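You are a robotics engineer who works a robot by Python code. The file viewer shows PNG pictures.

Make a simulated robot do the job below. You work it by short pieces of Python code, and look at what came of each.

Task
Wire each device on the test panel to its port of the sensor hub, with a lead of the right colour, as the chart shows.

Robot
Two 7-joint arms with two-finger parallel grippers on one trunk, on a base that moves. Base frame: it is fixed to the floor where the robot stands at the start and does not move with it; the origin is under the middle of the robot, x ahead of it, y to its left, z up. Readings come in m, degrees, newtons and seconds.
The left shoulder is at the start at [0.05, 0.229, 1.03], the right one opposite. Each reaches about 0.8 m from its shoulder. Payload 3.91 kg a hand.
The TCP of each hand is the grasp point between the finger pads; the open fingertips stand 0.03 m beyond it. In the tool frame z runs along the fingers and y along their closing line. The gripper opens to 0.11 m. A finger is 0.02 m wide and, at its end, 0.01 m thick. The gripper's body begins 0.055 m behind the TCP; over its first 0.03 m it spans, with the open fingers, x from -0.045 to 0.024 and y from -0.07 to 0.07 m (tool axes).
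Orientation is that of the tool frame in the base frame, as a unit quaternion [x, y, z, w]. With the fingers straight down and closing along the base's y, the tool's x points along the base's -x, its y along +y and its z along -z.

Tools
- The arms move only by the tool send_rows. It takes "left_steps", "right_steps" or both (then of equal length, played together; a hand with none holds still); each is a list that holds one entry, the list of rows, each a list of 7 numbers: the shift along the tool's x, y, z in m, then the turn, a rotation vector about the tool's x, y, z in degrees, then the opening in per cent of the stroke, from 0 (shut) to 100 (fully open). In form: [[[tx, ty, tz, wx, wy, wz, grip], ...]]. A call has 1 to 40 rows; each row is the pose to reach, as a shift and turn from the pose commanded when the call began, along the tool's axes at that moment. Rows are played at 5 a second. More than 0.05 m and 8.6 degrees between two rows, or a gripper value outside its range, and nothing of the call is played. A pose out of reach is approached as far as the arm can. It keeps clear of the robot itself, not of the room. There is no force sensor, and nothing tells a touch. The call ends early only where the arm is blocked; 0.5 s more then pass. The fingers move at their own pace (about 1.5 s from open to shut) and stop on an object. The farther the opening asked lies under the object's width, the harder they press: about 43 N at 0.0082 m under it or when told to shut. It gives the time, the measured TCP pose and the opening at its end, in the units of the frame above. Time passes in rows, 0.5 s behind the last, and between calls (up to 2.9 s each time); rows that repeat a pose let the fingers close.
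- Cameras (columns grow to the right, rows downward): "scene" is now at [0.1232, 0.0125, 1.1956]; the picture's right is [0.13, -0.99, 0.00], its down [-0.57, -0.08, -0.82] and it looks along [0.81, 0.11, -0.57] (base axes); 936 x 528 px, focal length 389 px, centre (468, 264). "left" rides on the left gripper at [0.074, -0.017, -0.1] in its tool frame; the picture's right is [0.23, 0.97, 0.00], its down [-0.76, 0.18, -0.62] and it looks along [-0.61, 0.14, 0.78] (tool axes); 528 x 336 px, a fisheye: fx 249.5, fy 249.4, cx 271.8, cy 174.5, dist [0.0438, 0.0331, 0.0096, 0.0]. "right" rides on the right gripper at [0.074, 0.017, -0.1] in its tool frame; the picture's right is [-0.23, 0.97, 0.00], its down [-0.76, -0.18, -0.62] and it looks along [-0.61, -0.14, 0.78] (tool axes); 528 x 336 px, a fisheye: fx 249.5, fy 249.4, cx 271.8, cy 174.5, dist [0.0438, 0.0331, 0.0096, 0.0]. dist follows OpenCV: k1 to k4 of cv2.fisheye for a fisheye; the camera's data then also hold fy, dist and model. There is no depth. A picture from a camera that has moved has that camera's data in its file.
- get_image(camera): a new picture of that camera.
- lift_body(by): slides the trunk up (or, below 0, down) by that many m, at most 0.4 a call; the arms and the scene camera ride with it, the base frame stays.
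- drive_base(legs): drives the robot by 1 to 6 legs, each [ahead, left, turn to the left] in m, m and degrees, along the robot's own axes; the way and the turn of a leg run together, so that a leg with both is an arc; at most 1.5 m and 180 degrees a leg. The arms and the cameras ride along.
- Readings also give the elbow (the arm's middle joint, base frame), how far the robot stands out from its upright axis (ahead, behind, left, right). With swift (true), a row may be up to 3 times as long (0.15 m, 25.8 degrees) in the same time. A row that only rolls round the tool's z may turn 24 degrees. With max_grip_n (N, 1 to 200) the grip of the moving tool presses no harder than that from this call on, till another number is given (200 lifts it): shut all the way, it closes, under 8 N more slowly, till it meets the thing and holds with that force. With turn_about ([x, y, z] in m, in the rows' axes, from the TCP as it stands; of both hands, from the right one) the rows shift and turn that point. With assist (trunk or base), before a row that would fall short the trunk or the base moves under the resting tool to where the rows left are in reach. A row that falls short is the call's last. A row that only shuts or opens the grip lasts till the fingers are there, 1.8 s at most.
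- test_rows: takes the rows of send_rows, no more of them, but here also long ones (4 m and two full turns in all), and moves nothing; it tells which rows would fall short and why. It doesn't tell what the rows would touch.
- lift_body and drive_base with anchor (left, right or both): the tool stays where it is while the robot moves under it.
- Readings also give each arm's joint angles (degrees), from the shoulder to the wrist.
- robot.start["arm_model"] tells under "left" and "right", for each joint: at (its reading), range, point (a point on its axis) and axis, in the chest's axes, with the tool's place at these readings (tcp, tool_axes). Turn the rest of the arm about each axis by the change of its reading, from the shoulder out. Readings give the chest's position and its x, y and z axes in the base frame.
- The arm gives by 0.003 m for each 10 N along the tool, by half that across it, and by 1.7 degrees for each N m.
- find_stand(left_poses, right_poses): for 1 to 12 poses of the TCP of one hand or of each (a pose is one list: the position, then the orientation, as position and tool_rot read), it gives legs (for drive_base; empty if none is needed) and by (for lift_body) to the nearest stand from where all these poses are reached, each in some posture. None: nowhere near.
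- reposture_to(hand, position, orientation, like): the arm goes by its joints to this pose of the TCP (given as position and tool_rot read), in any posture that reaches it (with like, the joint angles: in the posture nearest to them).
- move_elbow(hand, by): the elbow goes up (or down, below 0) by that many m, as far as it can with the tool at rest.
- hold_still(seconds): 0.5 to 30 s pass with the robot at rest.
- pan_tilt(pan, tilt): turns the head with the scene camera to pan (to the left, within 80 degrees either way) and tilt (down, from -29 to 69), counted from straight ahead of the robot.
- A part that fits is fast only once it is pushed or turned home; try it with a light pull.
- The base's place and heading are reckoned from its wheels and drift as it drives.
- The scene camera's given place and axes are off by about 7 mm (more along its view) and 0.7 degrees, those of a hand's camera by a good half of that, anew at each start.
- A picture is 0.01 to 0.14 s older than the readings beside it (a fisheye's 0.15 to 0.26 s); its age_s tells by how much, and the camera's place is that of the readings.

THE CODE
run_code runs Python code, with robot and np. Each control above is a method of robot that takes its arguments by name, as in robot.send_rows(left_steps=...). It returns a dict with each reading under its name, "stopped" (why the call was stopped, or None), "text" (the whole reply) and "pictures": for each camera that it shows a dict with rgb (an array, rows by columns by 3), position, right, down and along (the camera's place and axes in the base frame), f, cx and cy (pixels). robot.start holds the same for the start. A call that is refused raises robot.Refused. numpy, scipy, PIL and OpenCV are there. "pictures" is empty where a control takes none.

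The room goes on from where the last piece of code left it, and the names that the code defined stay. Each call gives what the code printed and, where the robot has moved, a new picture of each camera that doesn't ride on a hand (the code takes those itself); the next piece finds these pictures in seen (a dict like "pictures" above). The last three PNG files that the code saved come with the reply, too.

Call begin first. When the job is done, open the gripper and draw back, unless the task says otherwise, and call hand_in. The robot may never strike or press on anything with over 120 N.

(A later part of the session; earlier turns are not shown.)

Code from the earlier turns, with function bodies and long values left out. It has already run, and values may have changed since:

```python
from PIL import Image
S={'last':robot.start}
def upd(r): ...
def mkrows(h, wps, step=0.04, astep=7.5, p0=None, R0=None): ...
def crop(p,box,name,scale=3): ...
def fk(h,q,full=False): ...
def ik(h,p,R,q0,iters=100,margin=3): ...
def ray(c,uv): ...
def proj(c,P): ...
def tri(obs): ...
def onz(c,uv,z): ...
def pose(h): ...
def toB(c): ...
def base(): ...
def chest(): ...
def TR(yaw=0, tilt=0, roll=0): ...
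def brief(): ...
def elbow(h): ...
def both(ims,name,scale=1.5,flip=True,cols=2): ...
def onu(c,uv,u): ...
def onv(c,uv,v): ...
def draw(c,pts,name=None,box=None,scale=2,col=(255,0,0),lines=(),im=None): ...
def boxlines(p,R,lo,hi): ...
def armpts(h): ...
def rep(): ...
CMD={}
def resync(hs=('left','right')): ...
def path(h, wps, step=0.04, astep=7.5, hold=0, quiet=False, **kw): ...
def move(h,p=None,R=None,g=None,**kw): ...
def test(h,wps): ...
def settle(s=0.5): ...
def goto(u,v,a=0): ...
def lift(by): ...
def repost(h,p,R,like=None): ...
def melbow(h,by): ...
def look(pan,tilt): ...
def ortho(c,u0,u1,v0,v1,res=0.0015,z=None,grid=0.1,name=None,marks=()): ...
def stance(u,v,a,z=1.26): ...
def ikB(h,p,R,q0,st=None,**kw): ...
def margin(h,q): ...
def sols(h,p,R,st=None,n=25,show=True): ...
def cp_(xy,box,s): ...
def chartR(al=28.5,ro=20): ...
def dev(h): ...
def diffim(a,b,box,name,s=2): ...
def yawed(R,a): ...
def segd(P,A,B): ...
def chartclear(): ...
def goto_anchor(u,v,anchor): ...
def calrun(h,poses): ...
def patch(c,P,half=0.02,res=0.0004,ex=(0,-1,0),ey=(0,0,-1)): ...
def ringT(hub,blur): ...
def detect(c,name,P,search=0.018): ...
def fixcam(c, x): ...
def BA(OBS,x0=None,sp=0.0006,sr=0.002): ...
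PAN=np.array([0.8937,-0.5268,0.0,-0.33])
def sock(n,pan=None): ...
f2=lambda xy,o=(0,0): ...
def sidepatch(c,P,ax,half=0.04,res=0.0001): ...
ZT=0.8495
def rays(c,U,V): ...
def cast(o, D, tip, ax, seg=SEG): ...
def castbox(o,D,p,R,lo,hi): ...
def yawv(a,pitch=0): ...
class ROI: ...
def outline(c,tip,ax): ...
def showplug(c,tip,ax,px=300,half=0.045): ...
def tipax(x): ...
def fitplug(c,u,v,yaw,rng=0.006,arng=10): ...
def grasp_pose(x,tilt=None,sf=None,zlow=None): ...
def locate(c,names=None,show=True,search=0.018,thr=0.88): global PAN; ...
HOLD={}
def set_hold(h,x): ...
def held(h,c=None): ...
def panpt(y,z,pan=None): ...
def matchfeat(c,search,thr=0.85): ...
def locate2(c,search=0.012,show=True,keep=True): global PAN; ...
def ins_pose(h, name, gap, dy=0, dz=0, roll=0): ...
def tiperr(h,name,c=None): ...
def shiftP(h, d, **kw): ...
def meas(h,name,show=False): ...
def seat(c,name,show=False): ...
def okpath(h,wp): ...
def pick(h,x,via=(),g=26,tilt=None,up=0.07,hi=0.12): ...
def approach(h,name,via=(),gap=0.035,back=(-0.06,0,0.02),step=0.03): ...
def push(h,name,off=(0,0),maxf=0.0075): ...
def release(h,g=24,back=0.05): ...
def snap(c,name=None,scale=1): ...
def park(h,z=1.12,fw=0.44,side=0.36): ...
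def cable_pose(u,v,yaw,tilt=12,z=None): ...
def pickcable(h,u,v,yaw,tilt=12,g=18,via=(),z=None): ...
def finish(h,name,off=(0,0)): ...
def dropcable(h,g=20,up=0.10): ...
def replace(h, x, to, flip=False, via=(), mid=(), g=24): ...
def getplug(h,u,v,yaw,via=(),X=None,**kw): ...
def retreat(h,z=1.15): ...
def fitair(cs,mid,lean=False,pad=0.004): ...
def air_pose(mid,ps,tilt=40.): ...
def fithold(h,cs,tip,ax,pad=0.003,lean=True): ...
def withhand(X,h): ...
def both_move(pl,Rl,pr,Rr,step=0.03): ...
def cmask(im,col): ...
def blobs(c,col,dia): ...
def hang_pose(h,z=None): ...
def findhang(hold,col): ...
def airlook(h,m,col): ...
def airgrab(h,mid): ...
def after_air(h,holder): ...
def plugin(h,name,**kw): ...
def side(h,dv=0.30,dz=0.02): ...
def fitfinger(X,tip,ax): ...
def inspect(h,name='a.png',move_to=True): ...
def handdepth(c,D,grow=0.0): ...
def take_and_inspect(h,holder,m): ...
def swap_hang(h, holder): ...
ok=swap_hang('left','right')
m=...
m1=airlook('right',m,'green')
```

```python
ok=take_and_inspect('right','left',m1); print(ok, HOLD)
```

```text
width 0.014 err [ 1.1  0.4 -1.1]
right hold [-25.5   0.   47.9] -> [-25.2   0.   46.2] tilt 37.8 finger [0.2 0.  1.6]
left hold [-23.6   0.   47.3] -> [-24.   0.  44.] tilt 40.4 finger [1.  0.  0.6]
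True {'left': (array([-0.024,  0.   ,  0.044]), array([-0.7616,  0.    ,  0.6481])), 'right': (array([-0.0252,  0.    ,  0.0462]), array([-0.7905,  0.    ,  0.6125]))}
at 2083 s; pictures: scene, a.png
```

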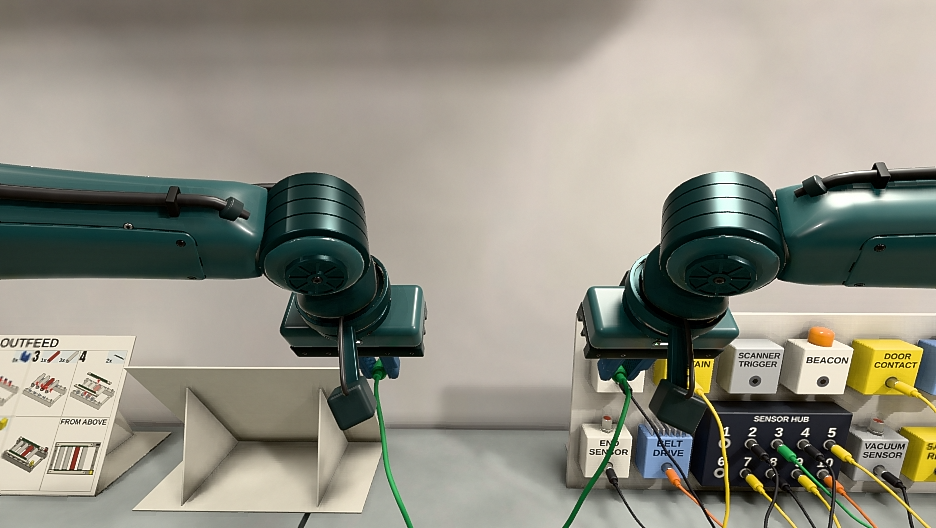

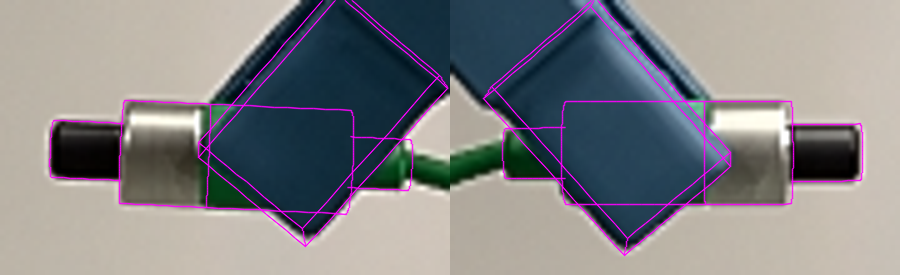

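```python
print(pose('left')[0],pose('right')[0])
goto(0.09,-0.10); goto(0.09,-0.49); goto(0.16,-0.49)
X=look(0,35); print(locate2(X)); print(PAN,base())
for n in ('6','1','SCAN','BEACON','2','7'): print(n,sock(n))
c=X; draw(X,[sock(n) for n in ('6','1','SCAN','BEACON')],'a.png',scale=1.0)
```

```text
[0.6563 0.0898 1.26  ] [ 0.6563 -0.1615  1.2604]
panel [ 0.8929 -0.5415  0.0001 -0.5486] (64, 64, 0.07)
[ 0.8929 -0.5415  0.0001 -0.5486]
[ 0.8929 -0.5415  0.0001 -0.5486] [ 0.1596 -0.4924  0.    ]
6 [ 0.8937 -0.4515  0.9244]
1 [ 0.8937 -0.4515  0.9844]
SCAN [ 0.8934 -0.4855  1.1044]
BEACON [ 0.8923 -0.5975  1.1044]
2 [ 0.8933 -0.4965  0.9844]
7 [ 0.8933 -0.4965  0.9244]
at 2094 s; pictures: scene, a.png
```

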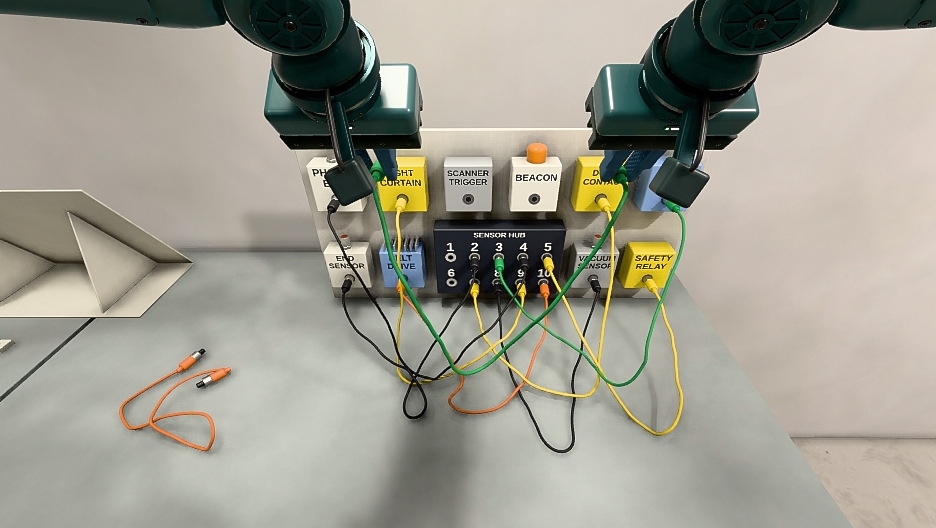

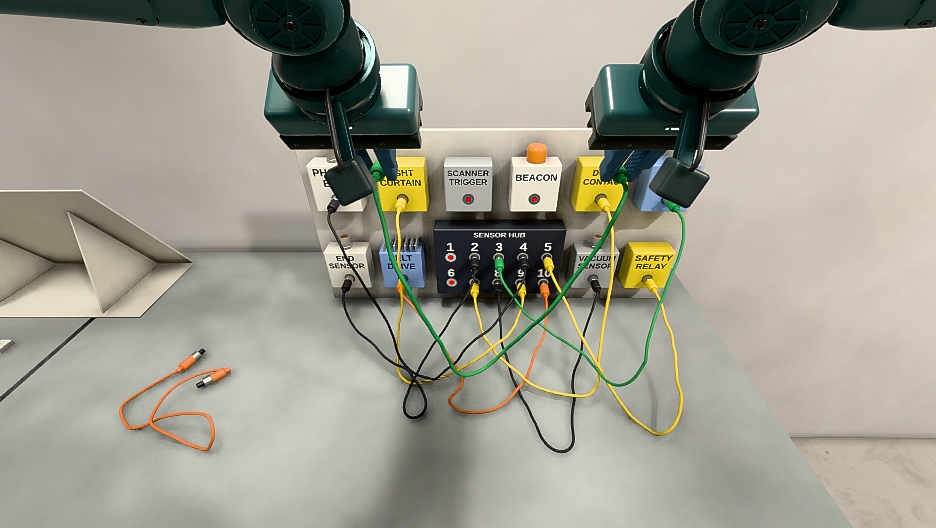

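```python
pl=np.array([0.72,-0.435,1.16]); pr=np.array([0.71,-0.69,1.19])
print(both_move(pl,ins_pose('left','6',0.035)[1],pr,ins_pose('right','SCAN',0.035)[1],step=0.03))
p,R=ins_pose('left','6',0.035); print(p)
path('left',[(p+[-0.03,0.01,0.07],R)],step=0.025,hold=2); settle()
c=snap('left'); X=snap('scene')
Image.fromarray(c['rgb']).resize((1056,672),Image.BICUBIC).save('a.png')
```

```text
True
[ 0.8119 -0.4507  0.9424]
at 2099 s; pictures: scene, a.png
```

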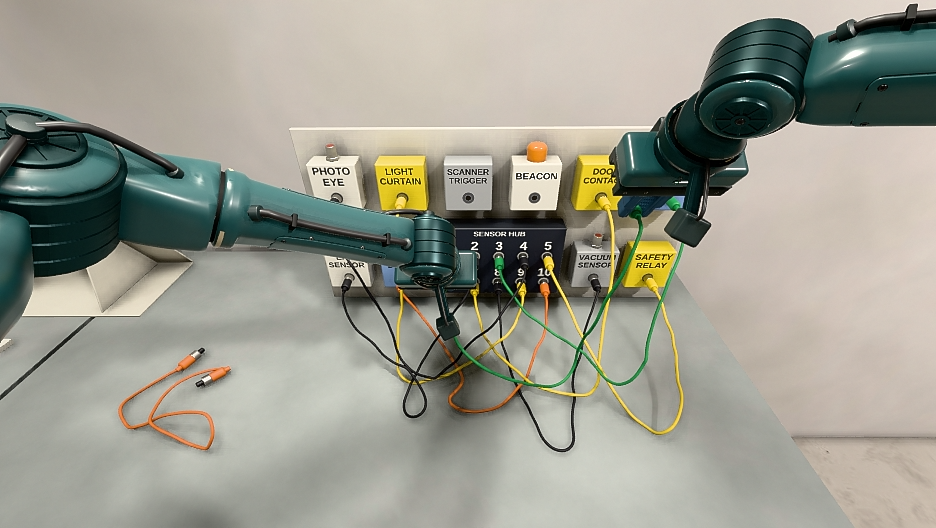

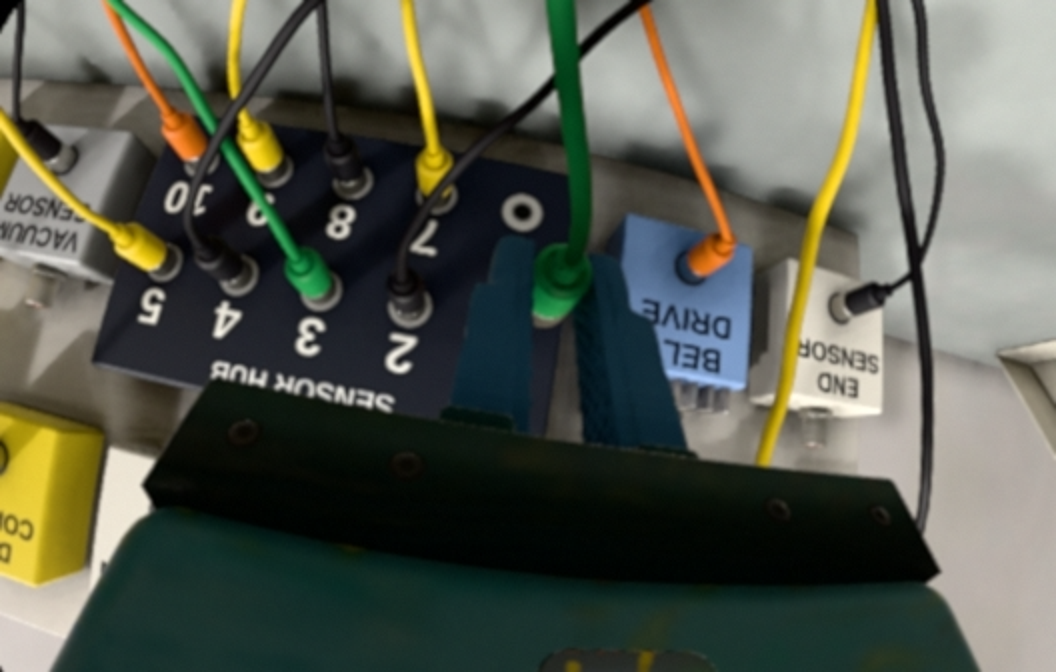

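```python
ok=approach('left','6',gap=0.025,back=(-0.02,0.003,0.035),step=0.02); print(ok)
c=S['c']
Image.fromarray(np.array(draw(c,[sock('6')],None,scale=2.0,lines=outline(c,*held('left'))))).save('a.png')
```

```text
panel [ 0.8944 -0.5421  0.0001 -0.3269] (6, 6, 0.06)
tip [-26.7  -2.9   0.5] elbow [ 0.52 -0.25  1.22]
True
at 2101 s; pictures: scene, a.png
```

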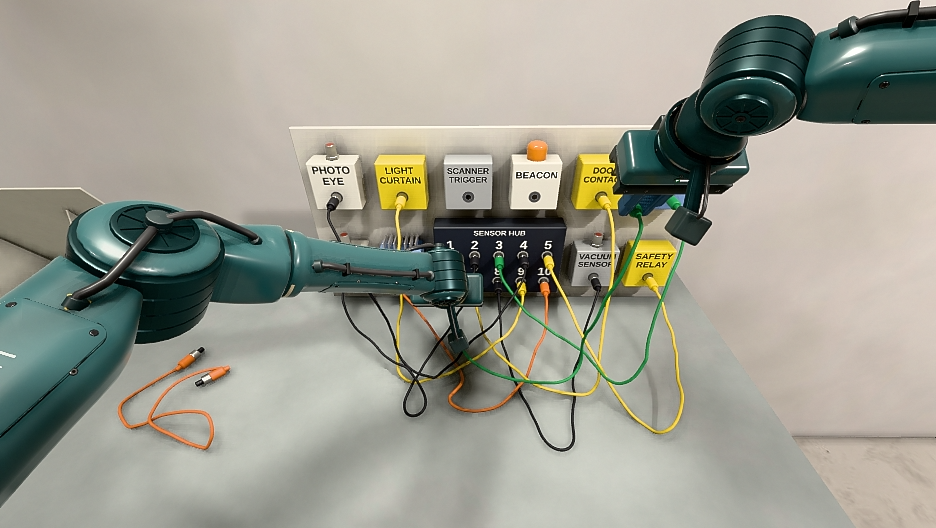

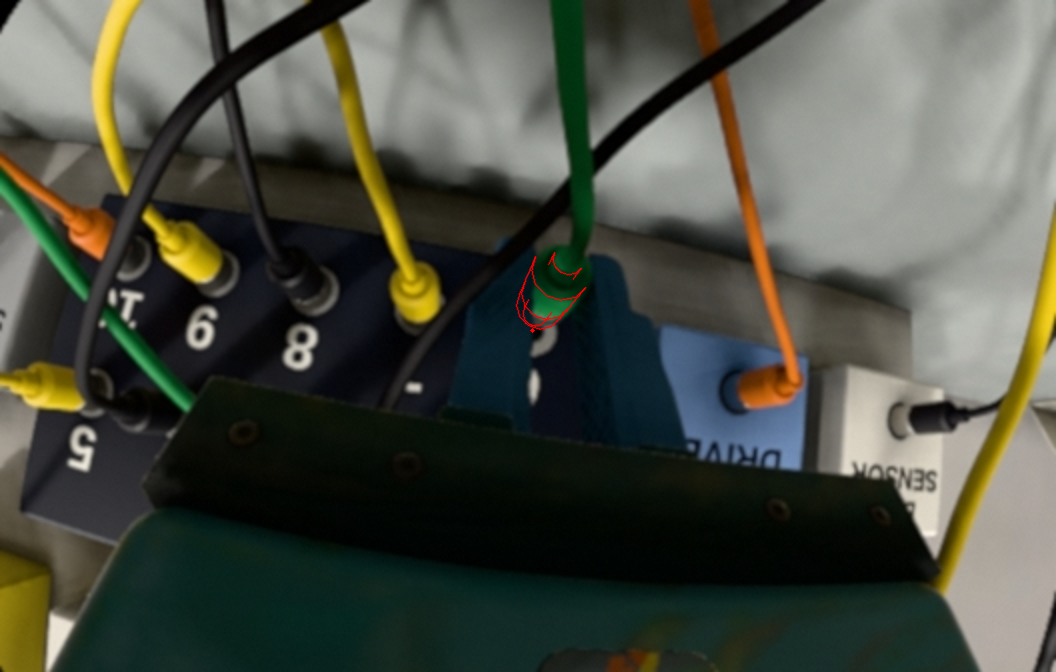

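```python
ok=finish('left','6'); print(ok)
c=snap('left'); Image.fromarray(c['rgb']).resize((1056,672),Image.BICUBIC).save('a.png')
```

```text
[[-3.3, 0.2, 0.1], [2.3, -0.1, 0.4, -0.3], [3.8, -0.0, 0.5, 1.2], [5.5, 0.1, 0.4, 2.5], [6.8, 0.1, 0.7, 4.2], [10.0, 0.2, 1.1, 4.0], [11.6, 0.1, 0.6, 5.4], [11.6, 0.1, 0.6, 8.4]]
HOME (array([-2.1, -1.7,  0.8]), array([-0.05,  0.04,  0.14]), 0.0148)
pull [11.6 -0.7  0.8] (array([ 1. , -1.6,  0.6]), array([-0.3 , -0.17,  0.06]), 0.0148)
rest [11.7 -0.7  0.7] (array([-1.4, -1.6,  0.7]), array([-0.24, -0.03, -0.05]), 0.0148)
True
at 2117 s; pictures: scene, a.png
```

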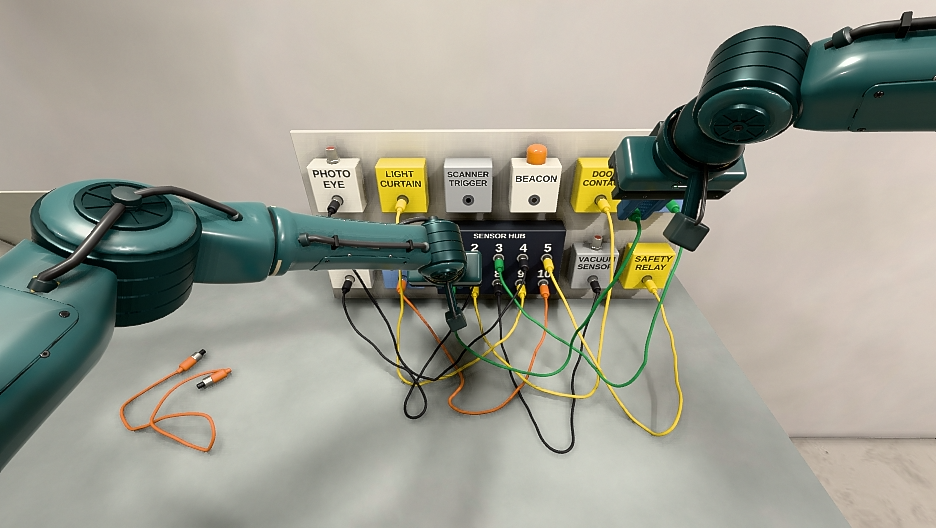

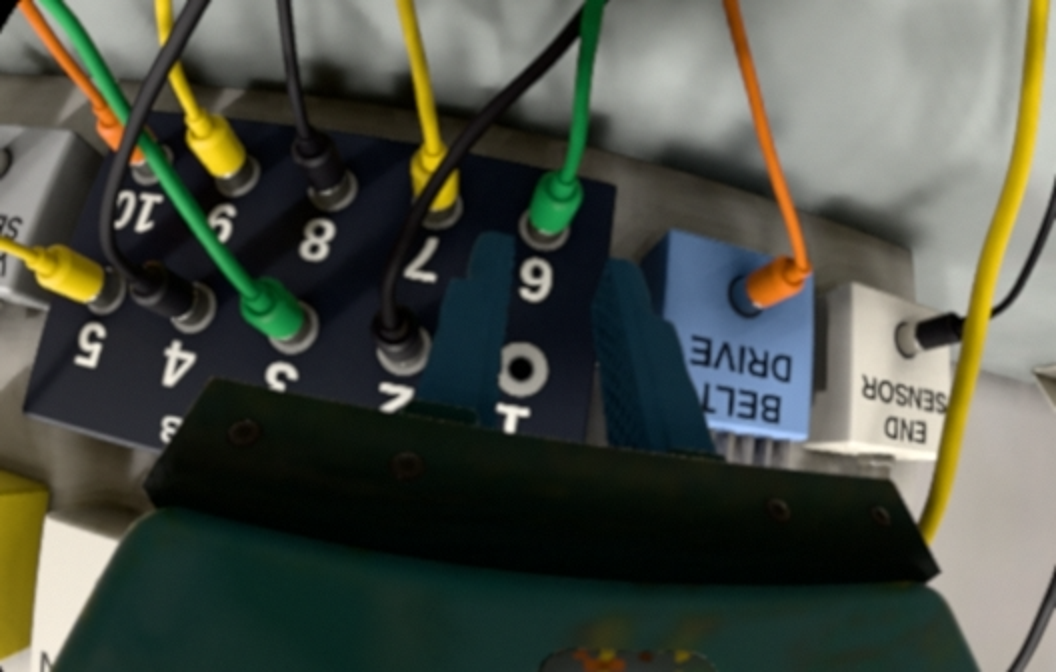

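```python
retreat('left',1.18)
X=look(0,35); print(locate2(X))
ok=approach('right','SCAN',back=(-0.05,-0.02,0.02),via=[(np.array([0.73,-0.56,1.17]),ins_pose('right','SCAN',0.035)[1])]); print(ok)
c=S['c']
Image.fromarray(np.array(draw(c,[sock('SCAN')],None,scale=2.0,lines=outline(c,*held('right'))))).save('a.png')
```

```text
panel [ 0.8931 -0.5415  0.0002 -0.568 ] (91, 91, 0.08)
[ 0.8931 -0.5415  0.0002 -0.568 ]
panel [ 0.8939 -0.5412 -0.0006 -0.623 ] (62, 62, 0.11)
tip [-33.9   0.2   1.4] elbow [ 0.51 -0.71  1.33]
True
at 2124 s; pictures: scene, a.png
```

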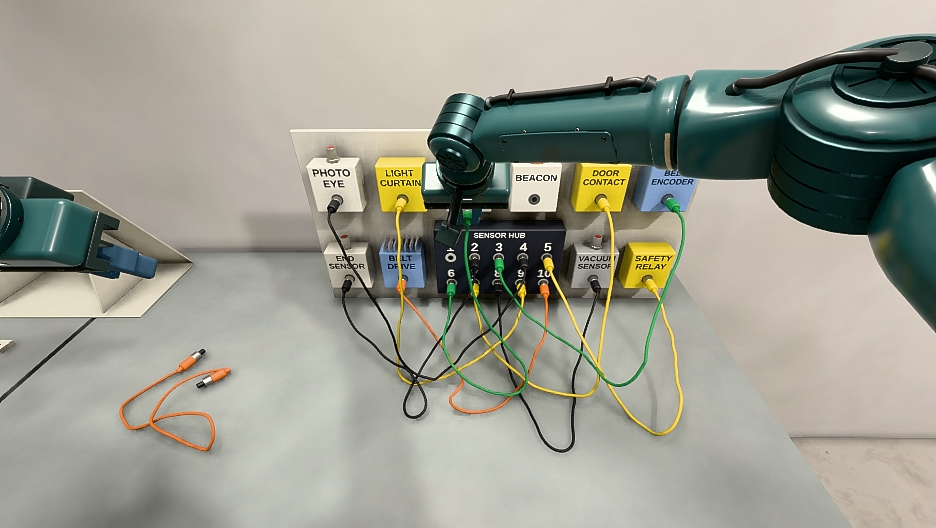

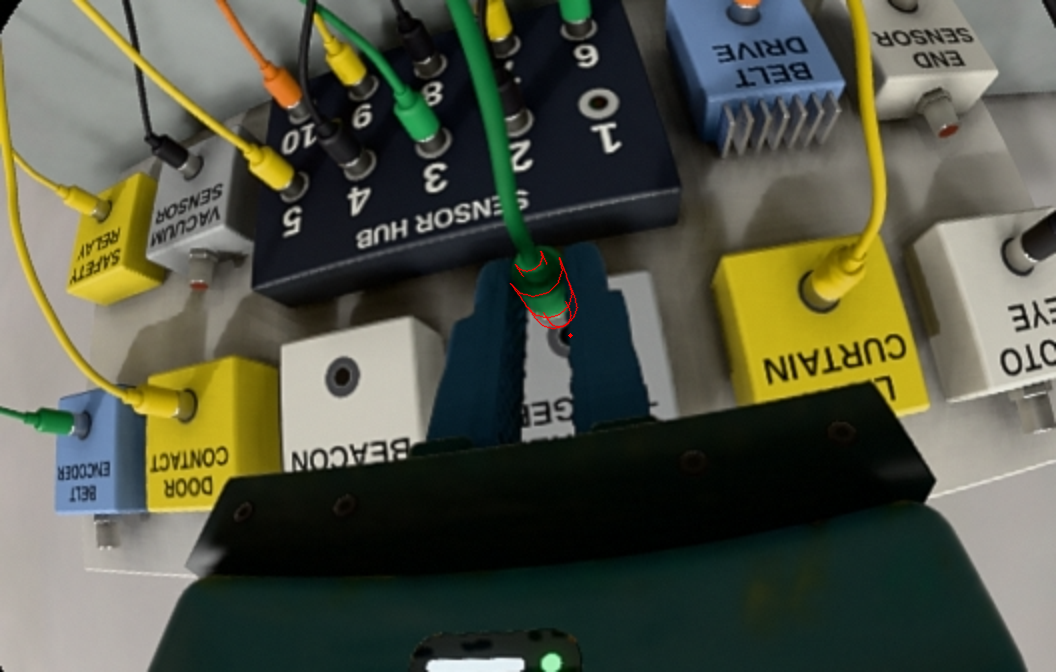

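```python
ok=finish('right','SCAN'); print(ok)
if ok: retreat('right',1.20)
X=look(10,38)
ortho(X,0.42,0.95,-0.45,0.25,res=0.0008,z=ZT+0.006,grid=0.05,name='b.png')
```

```text
[[-3.0, -0.1, -0.1], [0.8, 0.0, 0.8, 1.2], [2.7, -0.1, 0.9, 2.3], [4.8, 0.0, 0.8, 3.2], [5.8, -0.0, 0.8, 5.2], [9.7, 0.1, 0.8, 4.3], [10.4, -0.1, 0.8, 6.6], [10.6, 0.1, 0.7, 9.4]]
HOME (array([-0.6, -0.2,  1.4]), array([ 0.01, -0.13,  0.15]), 0.014)
pull [10.5 -0.3  0.2] (array([ 3.2, -0.7,  1. ]), array([-0.08, -0.6 ,  0.15]), 0.014)
rest [10.4 -0.4  0.2] (array([ 0.2, -0.4,  1.5]), array([-0.05, -0.23,  0.25]), 0.014)
True
at 2145 s; pictures: scene, b.png
```

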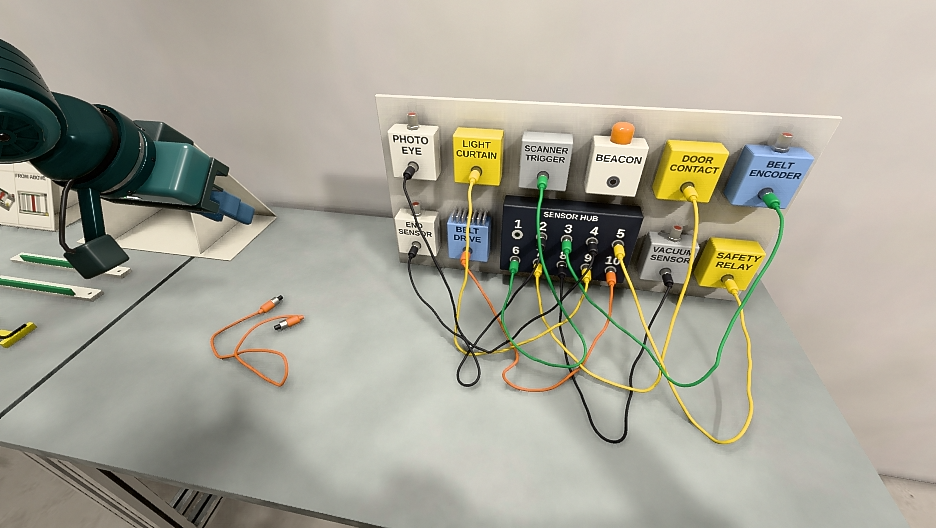

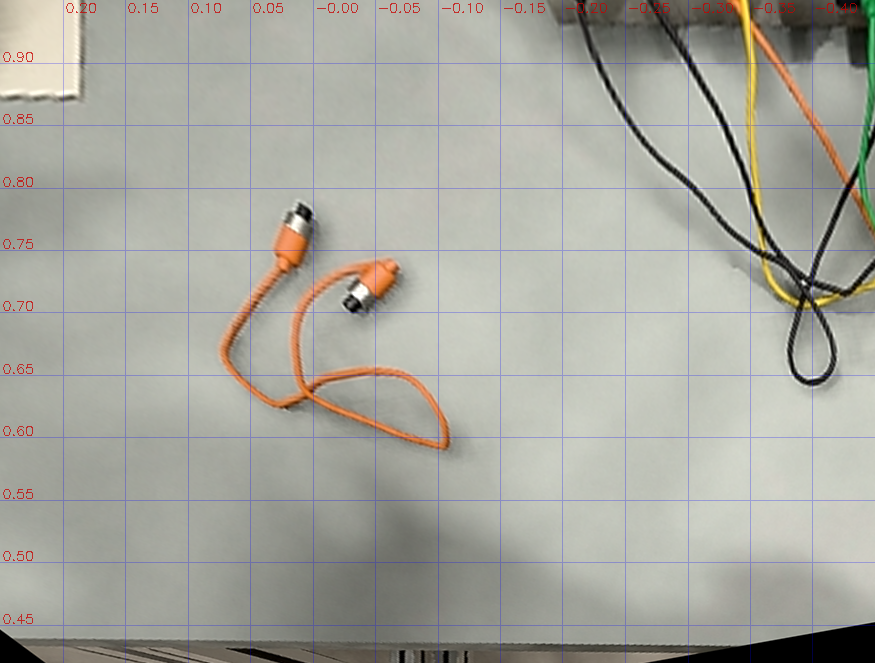

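```python
goto(0.10,-0.42); goto(0.10,-0.08); goto(0.17,-0.08)
X=look(5,42)
x,f=fitplug(X,0.76,0.016,-25); print(x,f)
both([showplug(X,*tipax(x),240)],'b.png',1,flip=False,cols=1)
```

```text
[  0.7525   0.0118 -21.1444] 41.97982643846448
at 2154 s; pictures: scene, b.png
```

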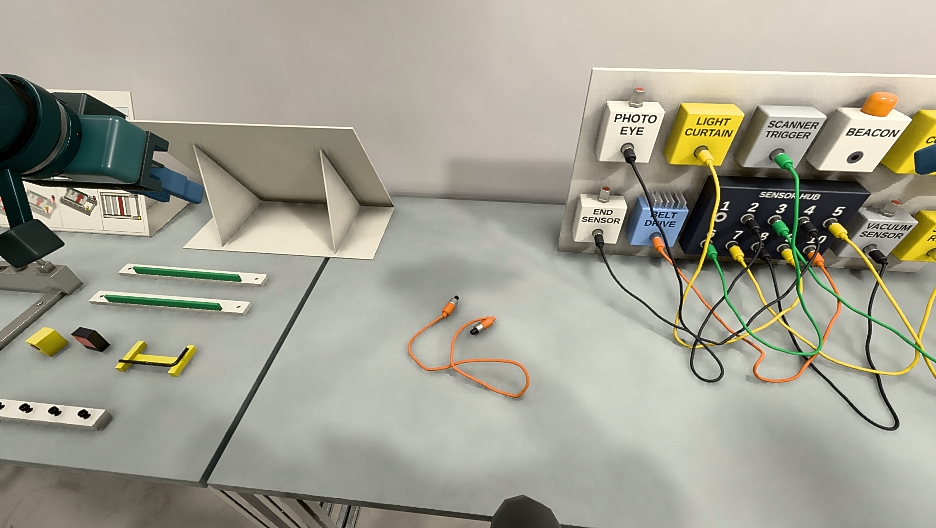

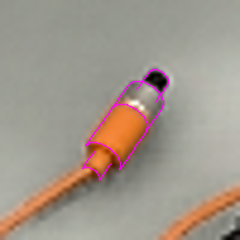

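```python
ok=getplug('left',x[0],x[1],x[2],via=[([0.64,0.14,1.10],TR(-10,40))],X=X); print(ok)
```

```text
plug [  0.7525   0.0119 -21.5041] 41.9
at [-0.9  0.   1.5] width 0.0145 elbow [0.5  0.28 1.2 ]
hold [-23.2   0.   48.9] width 0.0145
True
at 2163 s; pictures: scene, b.png
```

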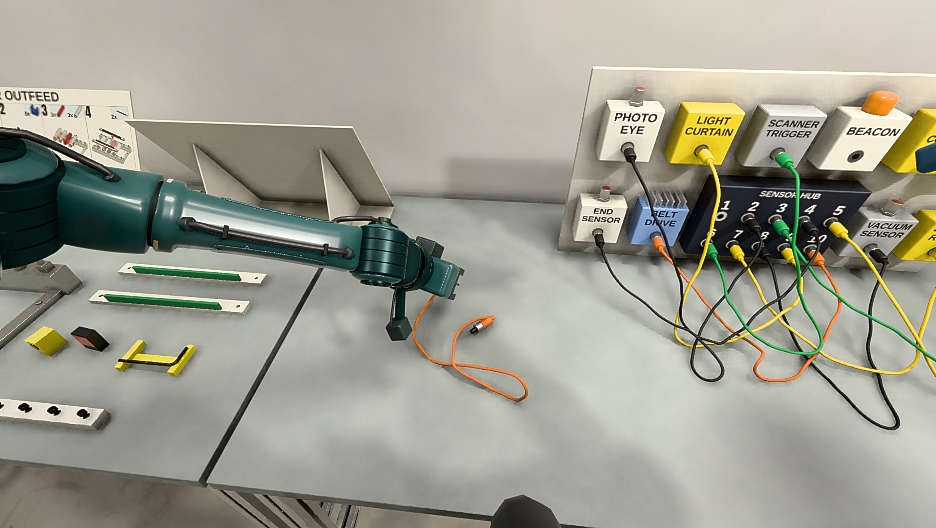

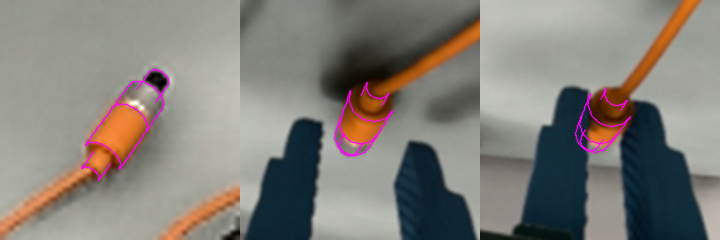

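```python
ph,Rh=hang_pose('left')
wp=[([0.70,0.0,1.15],TR(-15,45)),([0.67,-0.005,1.40],TR(-10,65)),(ph,Rh)]
print(okpath('left',wp))
path('left',wp,step=0.018,hold=2)
X=look(0,42)
upd(robot.hold_still(seconds=30)); upd(robot.hold_still(seconds=8))
m=findhang('left','orange'); print(m)
```

```text
True
pred [421. 295.] [(array([421., 284.]), np.int32(216)), (array([622., 235.]), np.int32(108))]
[ 0.6199 -0.0163  1.0495]
at 2212 s; pictures: scene
```

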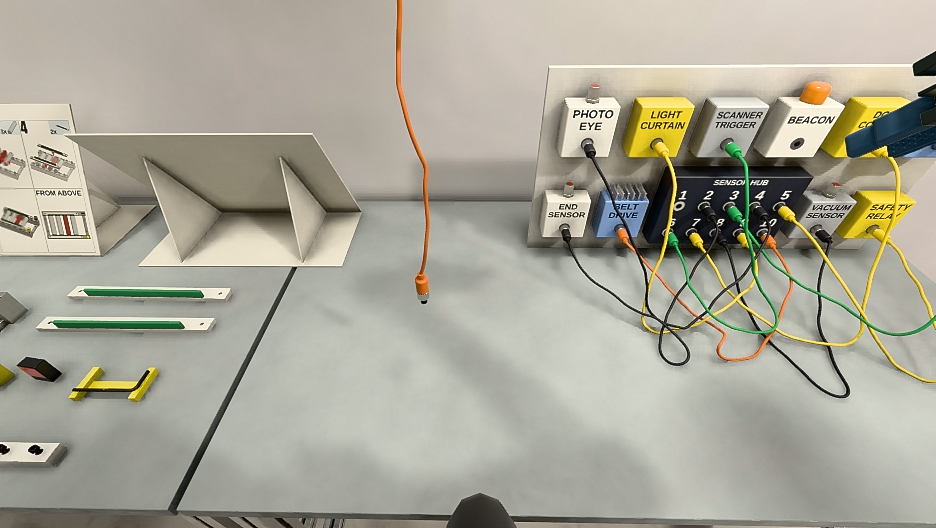

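```python
m1=airlook('right',m,'orange'); print(m1)
```

```text
hang [ 0.6381 -0.013   1.0316] [ 0.0033  0.0071 -1.    ]
[ 0.6381 -0.013   1.0316]
at 2217 s; pictures: scene, b.png
```

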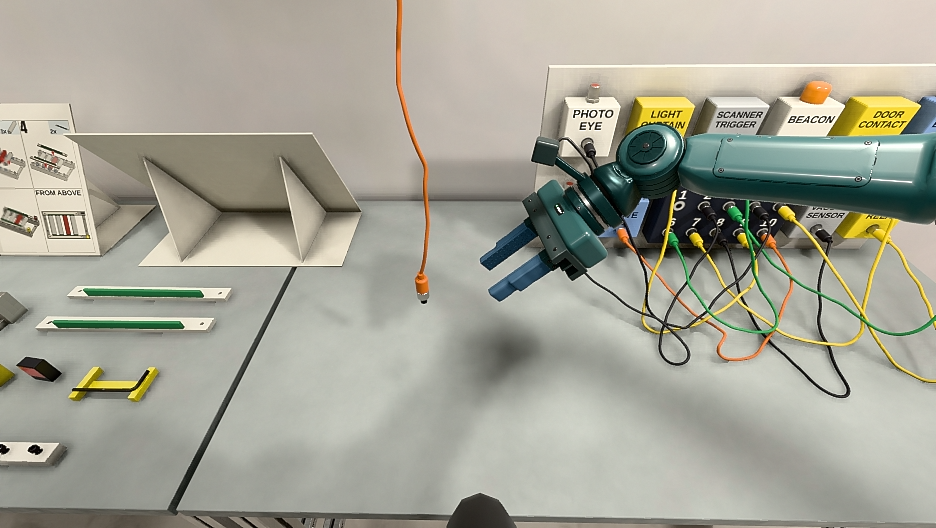

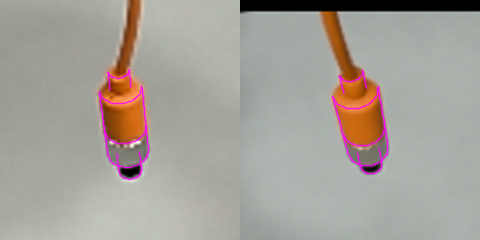

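```python
ok=take_and_inspect('right','left',m1); print(ok, HOLD)
```

```text
width 0.0144 err [-0.3  0.2 -0.3]
right hold [-25.1   0.   47.3] -> [-24.3   0.   47.3] tilt 39.8 finger [0.2 0.  0.4]
left hold [-23.2   0.   48.9] -> [-24.2   0.   49.6] tilt 39.0 finger [ 1.2  0.  -1. ]
True {'left': (array([-0.0242,  0.    ,  0.0496]), array([-0.7776,  0.    ,  0.6288])), 'right': (array([-0.0243,  0.    ,  0.0473]), array([-0.7684,  0.    ,  0.64  ]))}
at 2251 s; pictures: scene, a.png
```

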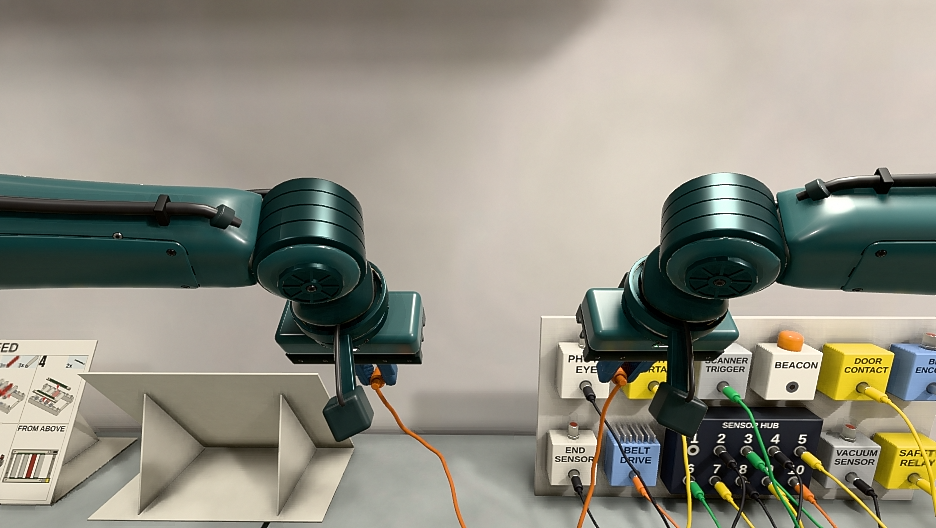

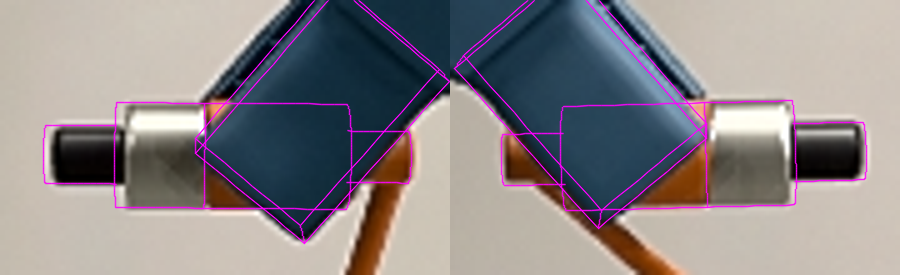

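```python
goto(0.09,-0.14); goto(0.09,-0.49); goto(0.16,-0.49)
X=look(0,35); print(locate2(X)); print(PAN,base())
Image.fromarray(X['rgb']).save('b.png')
pl=np.array([0.70,-0.42,1.15]); pr=np.array([0.69,-0.68,1.19])
print(both_move(pl,ins_pose('left','1',0.035)[1],pr,ins_pose('right','BEACON',0.035)[1],step=0.03))
p,R=ins_pose('left','1',0.035); print(p)
path('left',[(p+[-0.07,0.02,0.04],R)],step=0.025,hold=2); settle()
c=snap('left'); X=snap('scene')
Image.fromarray(c['rgb']).resize((1056,672),Image.BICUBIC).save('a.png')
```

```text
panel [ 0.8897 -0.5384  0.0002 -0.4366] (67, 67, 0.06)
[ 0.8897 -0.5384  0.0002 -0.4366]
[ 0.8897 -0.5384  0.0002 -0.4366] [ 0.1605 -0.4902 -0.1   ]
True
[ 0.8054 -0.4478  1.0079]
at 2265 s; pictures: scene, b.png, a.png
```

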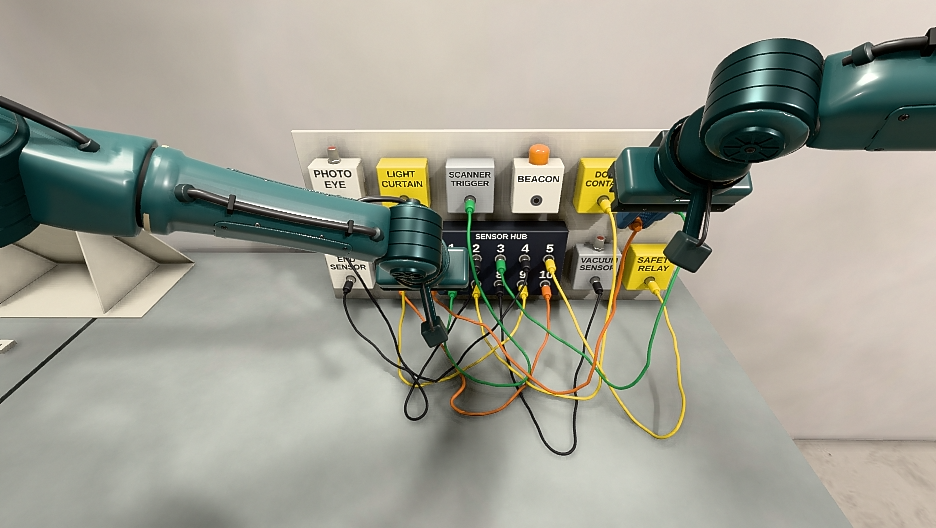

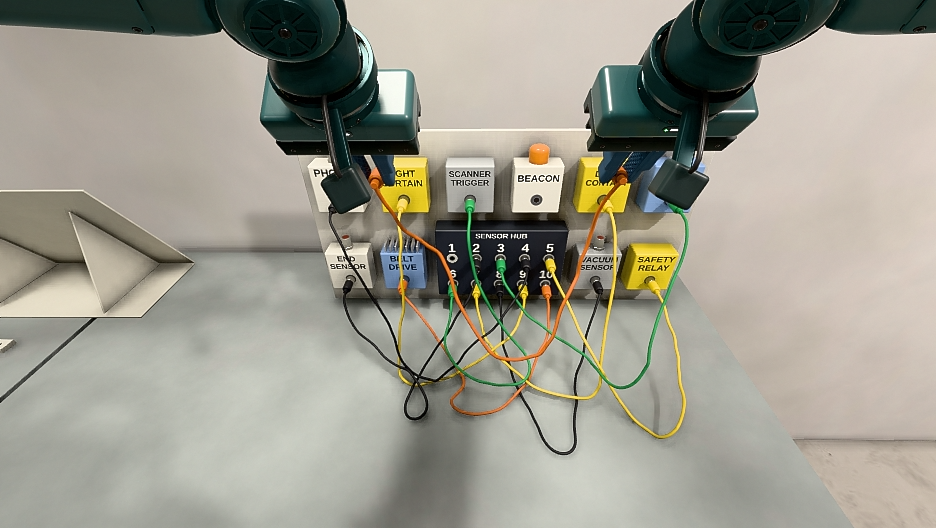

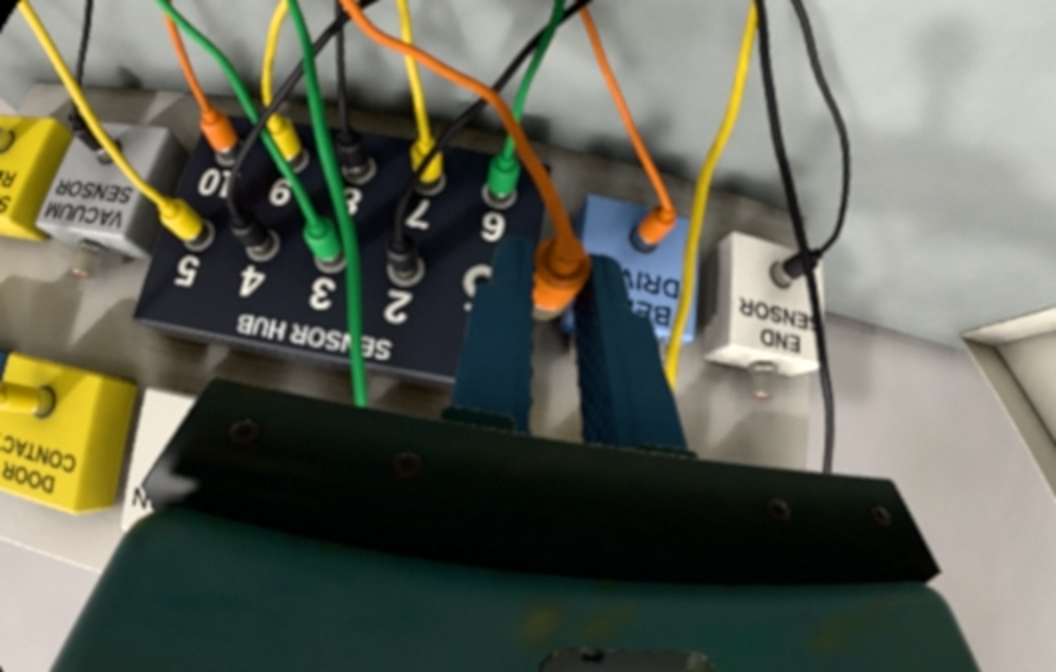

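```python
ok=approach('left','1',gap=0.025,back=(-0.03,0.01,0.015),step=0.015); print(ok)
c=S['c']
Image.fromarray(np.array(draw(c,[sock('1')],None,scale=2.0,lines=outline(c,*held('left'))))).save('a.png')
print(dev('left'))
```

```text
panel [ 0.8892 -0.5398 -0.0001 -0.5176] (20, 20, 0.07)
tip [-24.    1.5   0.4] elbow [ 0.52 -0.23  1.27]
True
(array([0.7, 0.1, 0.1]), array([ 0.07, -0.05, -0.01]), 0.0145)
at 2267 s; pictures: scene, a.png
```

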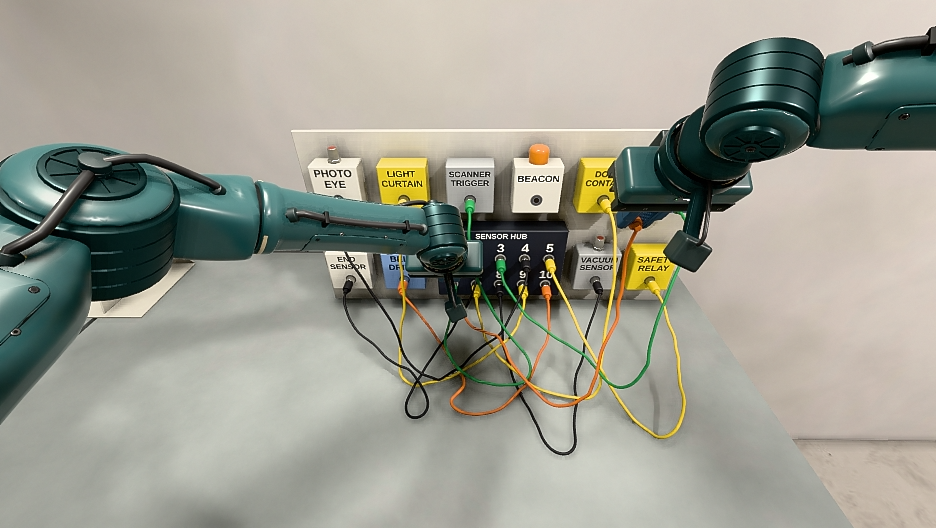

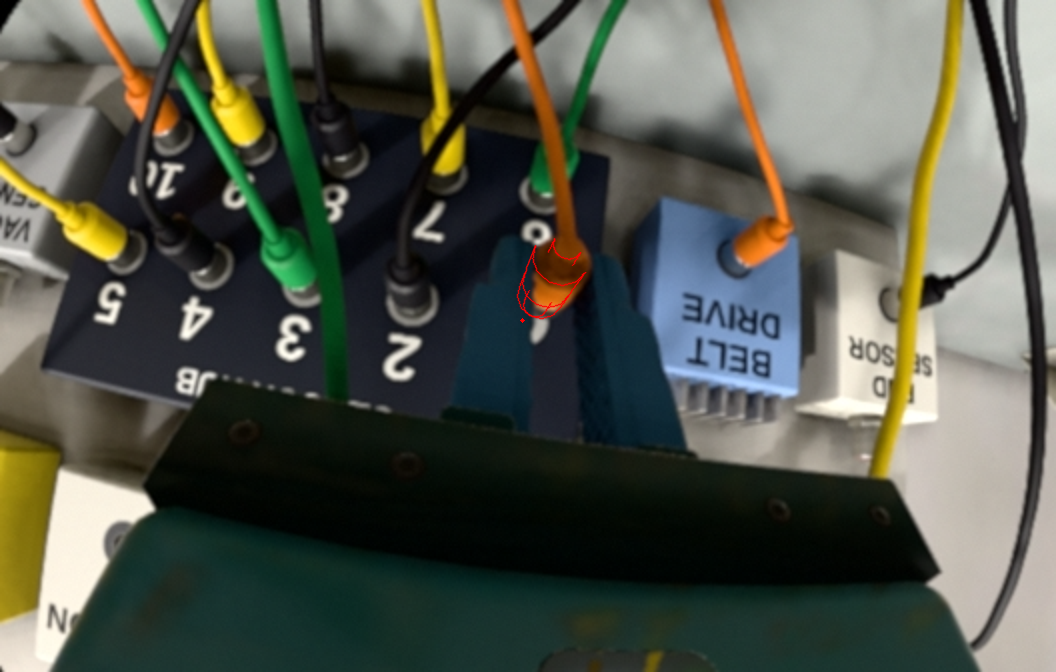

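```python
ok=finish('left','1'); print(ok)
c=snap('left'); Image.fromarray(c['rgb']).resize((1056,672),Image.BICUBIC).save('a.png')
```

```text
[[-3.2, -0.2, 0.1], [0.9, -1.1, -0.0, 1.1], [2.8, 0.1, 0.0, 2.2], [5.0, 0.2, 0.2, 3.0], [6.4, 0.1, -0.0, 4.6], [7.1, 0.1, -0.0, 6.9], [10.8, 0.1, -0.1, 6.2], [11.6, 0.1, -0.2, 8.4]]
HOME (array([0.2, 0.2, 1.3]), array([ 0.12, -0.17,  0.12]), 0.0145)
pull [10.9 -0.7  0. ] (array([ 2.5,  0.2, -0.2]), array([ 0.08, -0.42,  0.13]), 0.0145)
rest [11.1 -0.9 -0.2] (array([ 0.1,  0.1, -0.1]), array([0.3 , 0.01, 0.43]), 0.0145)
True
at 2284 s; pictures: scene, a.png
```

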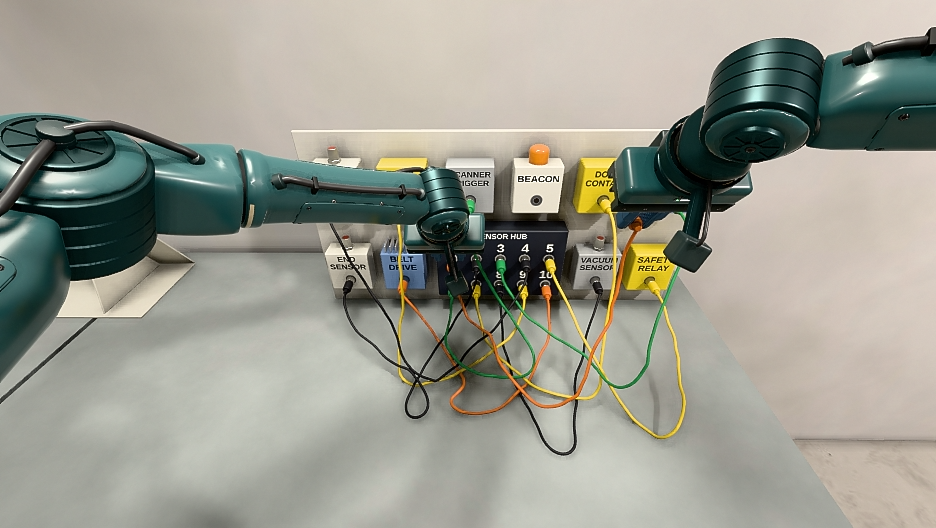

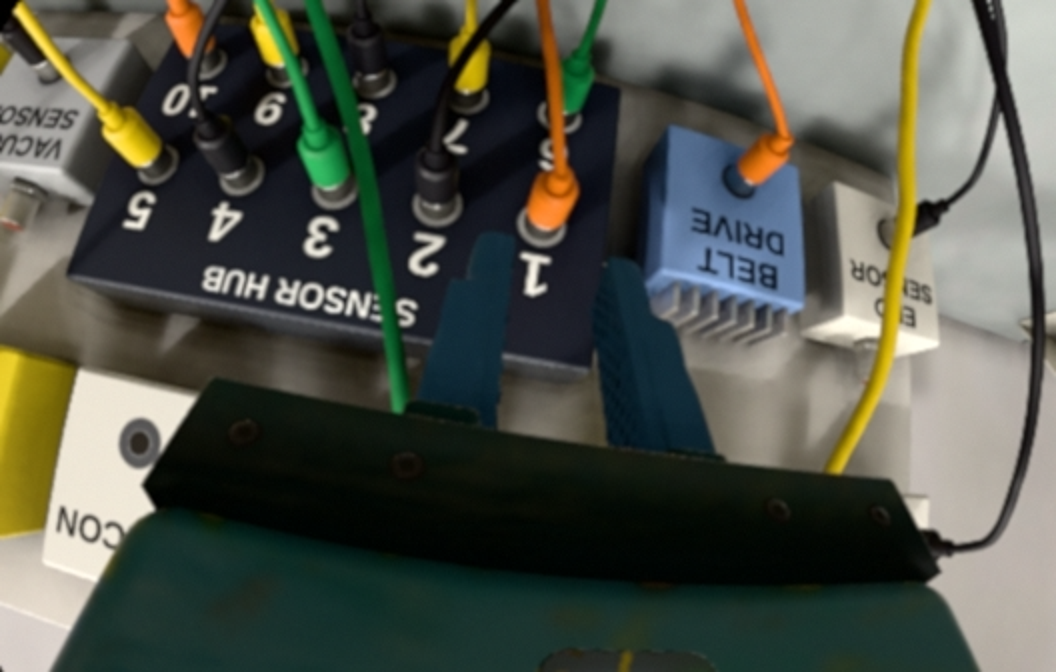

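```python
p,R=CMD['left']; move('left',p+[-0.06,0.005,0.01],step=0.02)
retreat('left',1.18)
X=look(0,35); print(locate2(X))
ok=approach('right','BEACON',back=(-0.05,0,0.02)); print(ok)
c=S['c']
Image.fromarray(np.array(draw(c,[sock('BEACON')],None,scale=2.0,lines=outline(c,*held('right'))))).save('a.png')
```

```text
panel [ 0.8897 -0.5384  0.0002 -0.4123] (80, 80, 0.08)
[ 0.8897 -0.5384  0.0002 -0.4123]
panel [ 0.8893 -0.5382 -0.0011 -0.5676] (70, 70, 0.08)
tip [-34.4   1.3  -2.3] elbow [ 0.49 -0.81  1.33]
True
at 2292 s; pictures: scene, a.png
```

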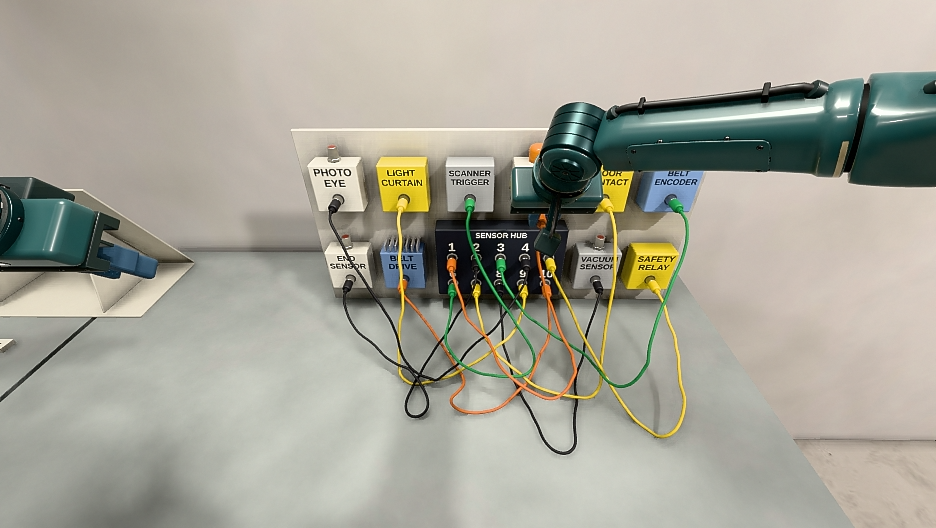

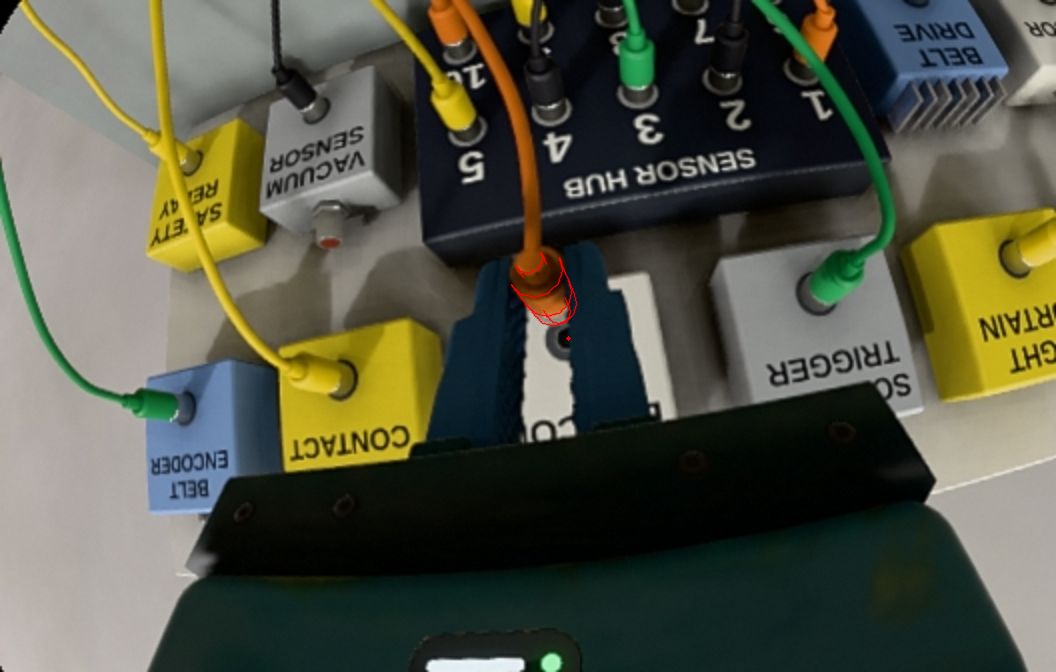

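```python
ok=finish('right','BEACON'); print(ok)
if ok: retreat('right',1.20)
X=look(-5,40); print(locate2(X))
ortho(X,0.42,0.98,-1.0,-0.15,res=0.0008,z=ZT+0.002,grid=0.05,name='b.png')
Image.fromarray(X['rgb'][80:470,240:720]).resize((1200,975),Image.BICUBIC).save('a.png')
```

```text
[[-3.1, -0.0, 0.4], [2.5, -0.0, 0.5, -0.5], [3.8, -0.1, 0.6, 1.2], [5.9, -0.1, 0.6, 2.1], [7.0, -0.2, 0.6, 4.0], [8.1, -0.2, 0.6, 5.9], [12.3, -0.1, 0.4, 4.7], [12.4, -0.0, 0.3, 7.6]]
HOME (array([-0.2, -0.6, -0.2]), array([ 0.02,  0.2 , -0.16]), 0.0144)
pull [12.5 -0.4 -0.1] (array([ 2.8, -0.2, -0.2]), array([ 0.01, -0.21,  0.  ]), 0.0144)
rest [12.2 -0.7 -0. ] (array([ 0.4, -0. ,  0.2]), array([ 0.1 ,  0.04, -0.11]), 0.0144)
True
panel [ 0.8897 -0.5385  0.0002 -0.4077] (99, 99, 0.06)
[ 0.8897 -0.5385  0.0002 -0.4077]
at 2313 s; pictures: scene, b.png, a.png
```

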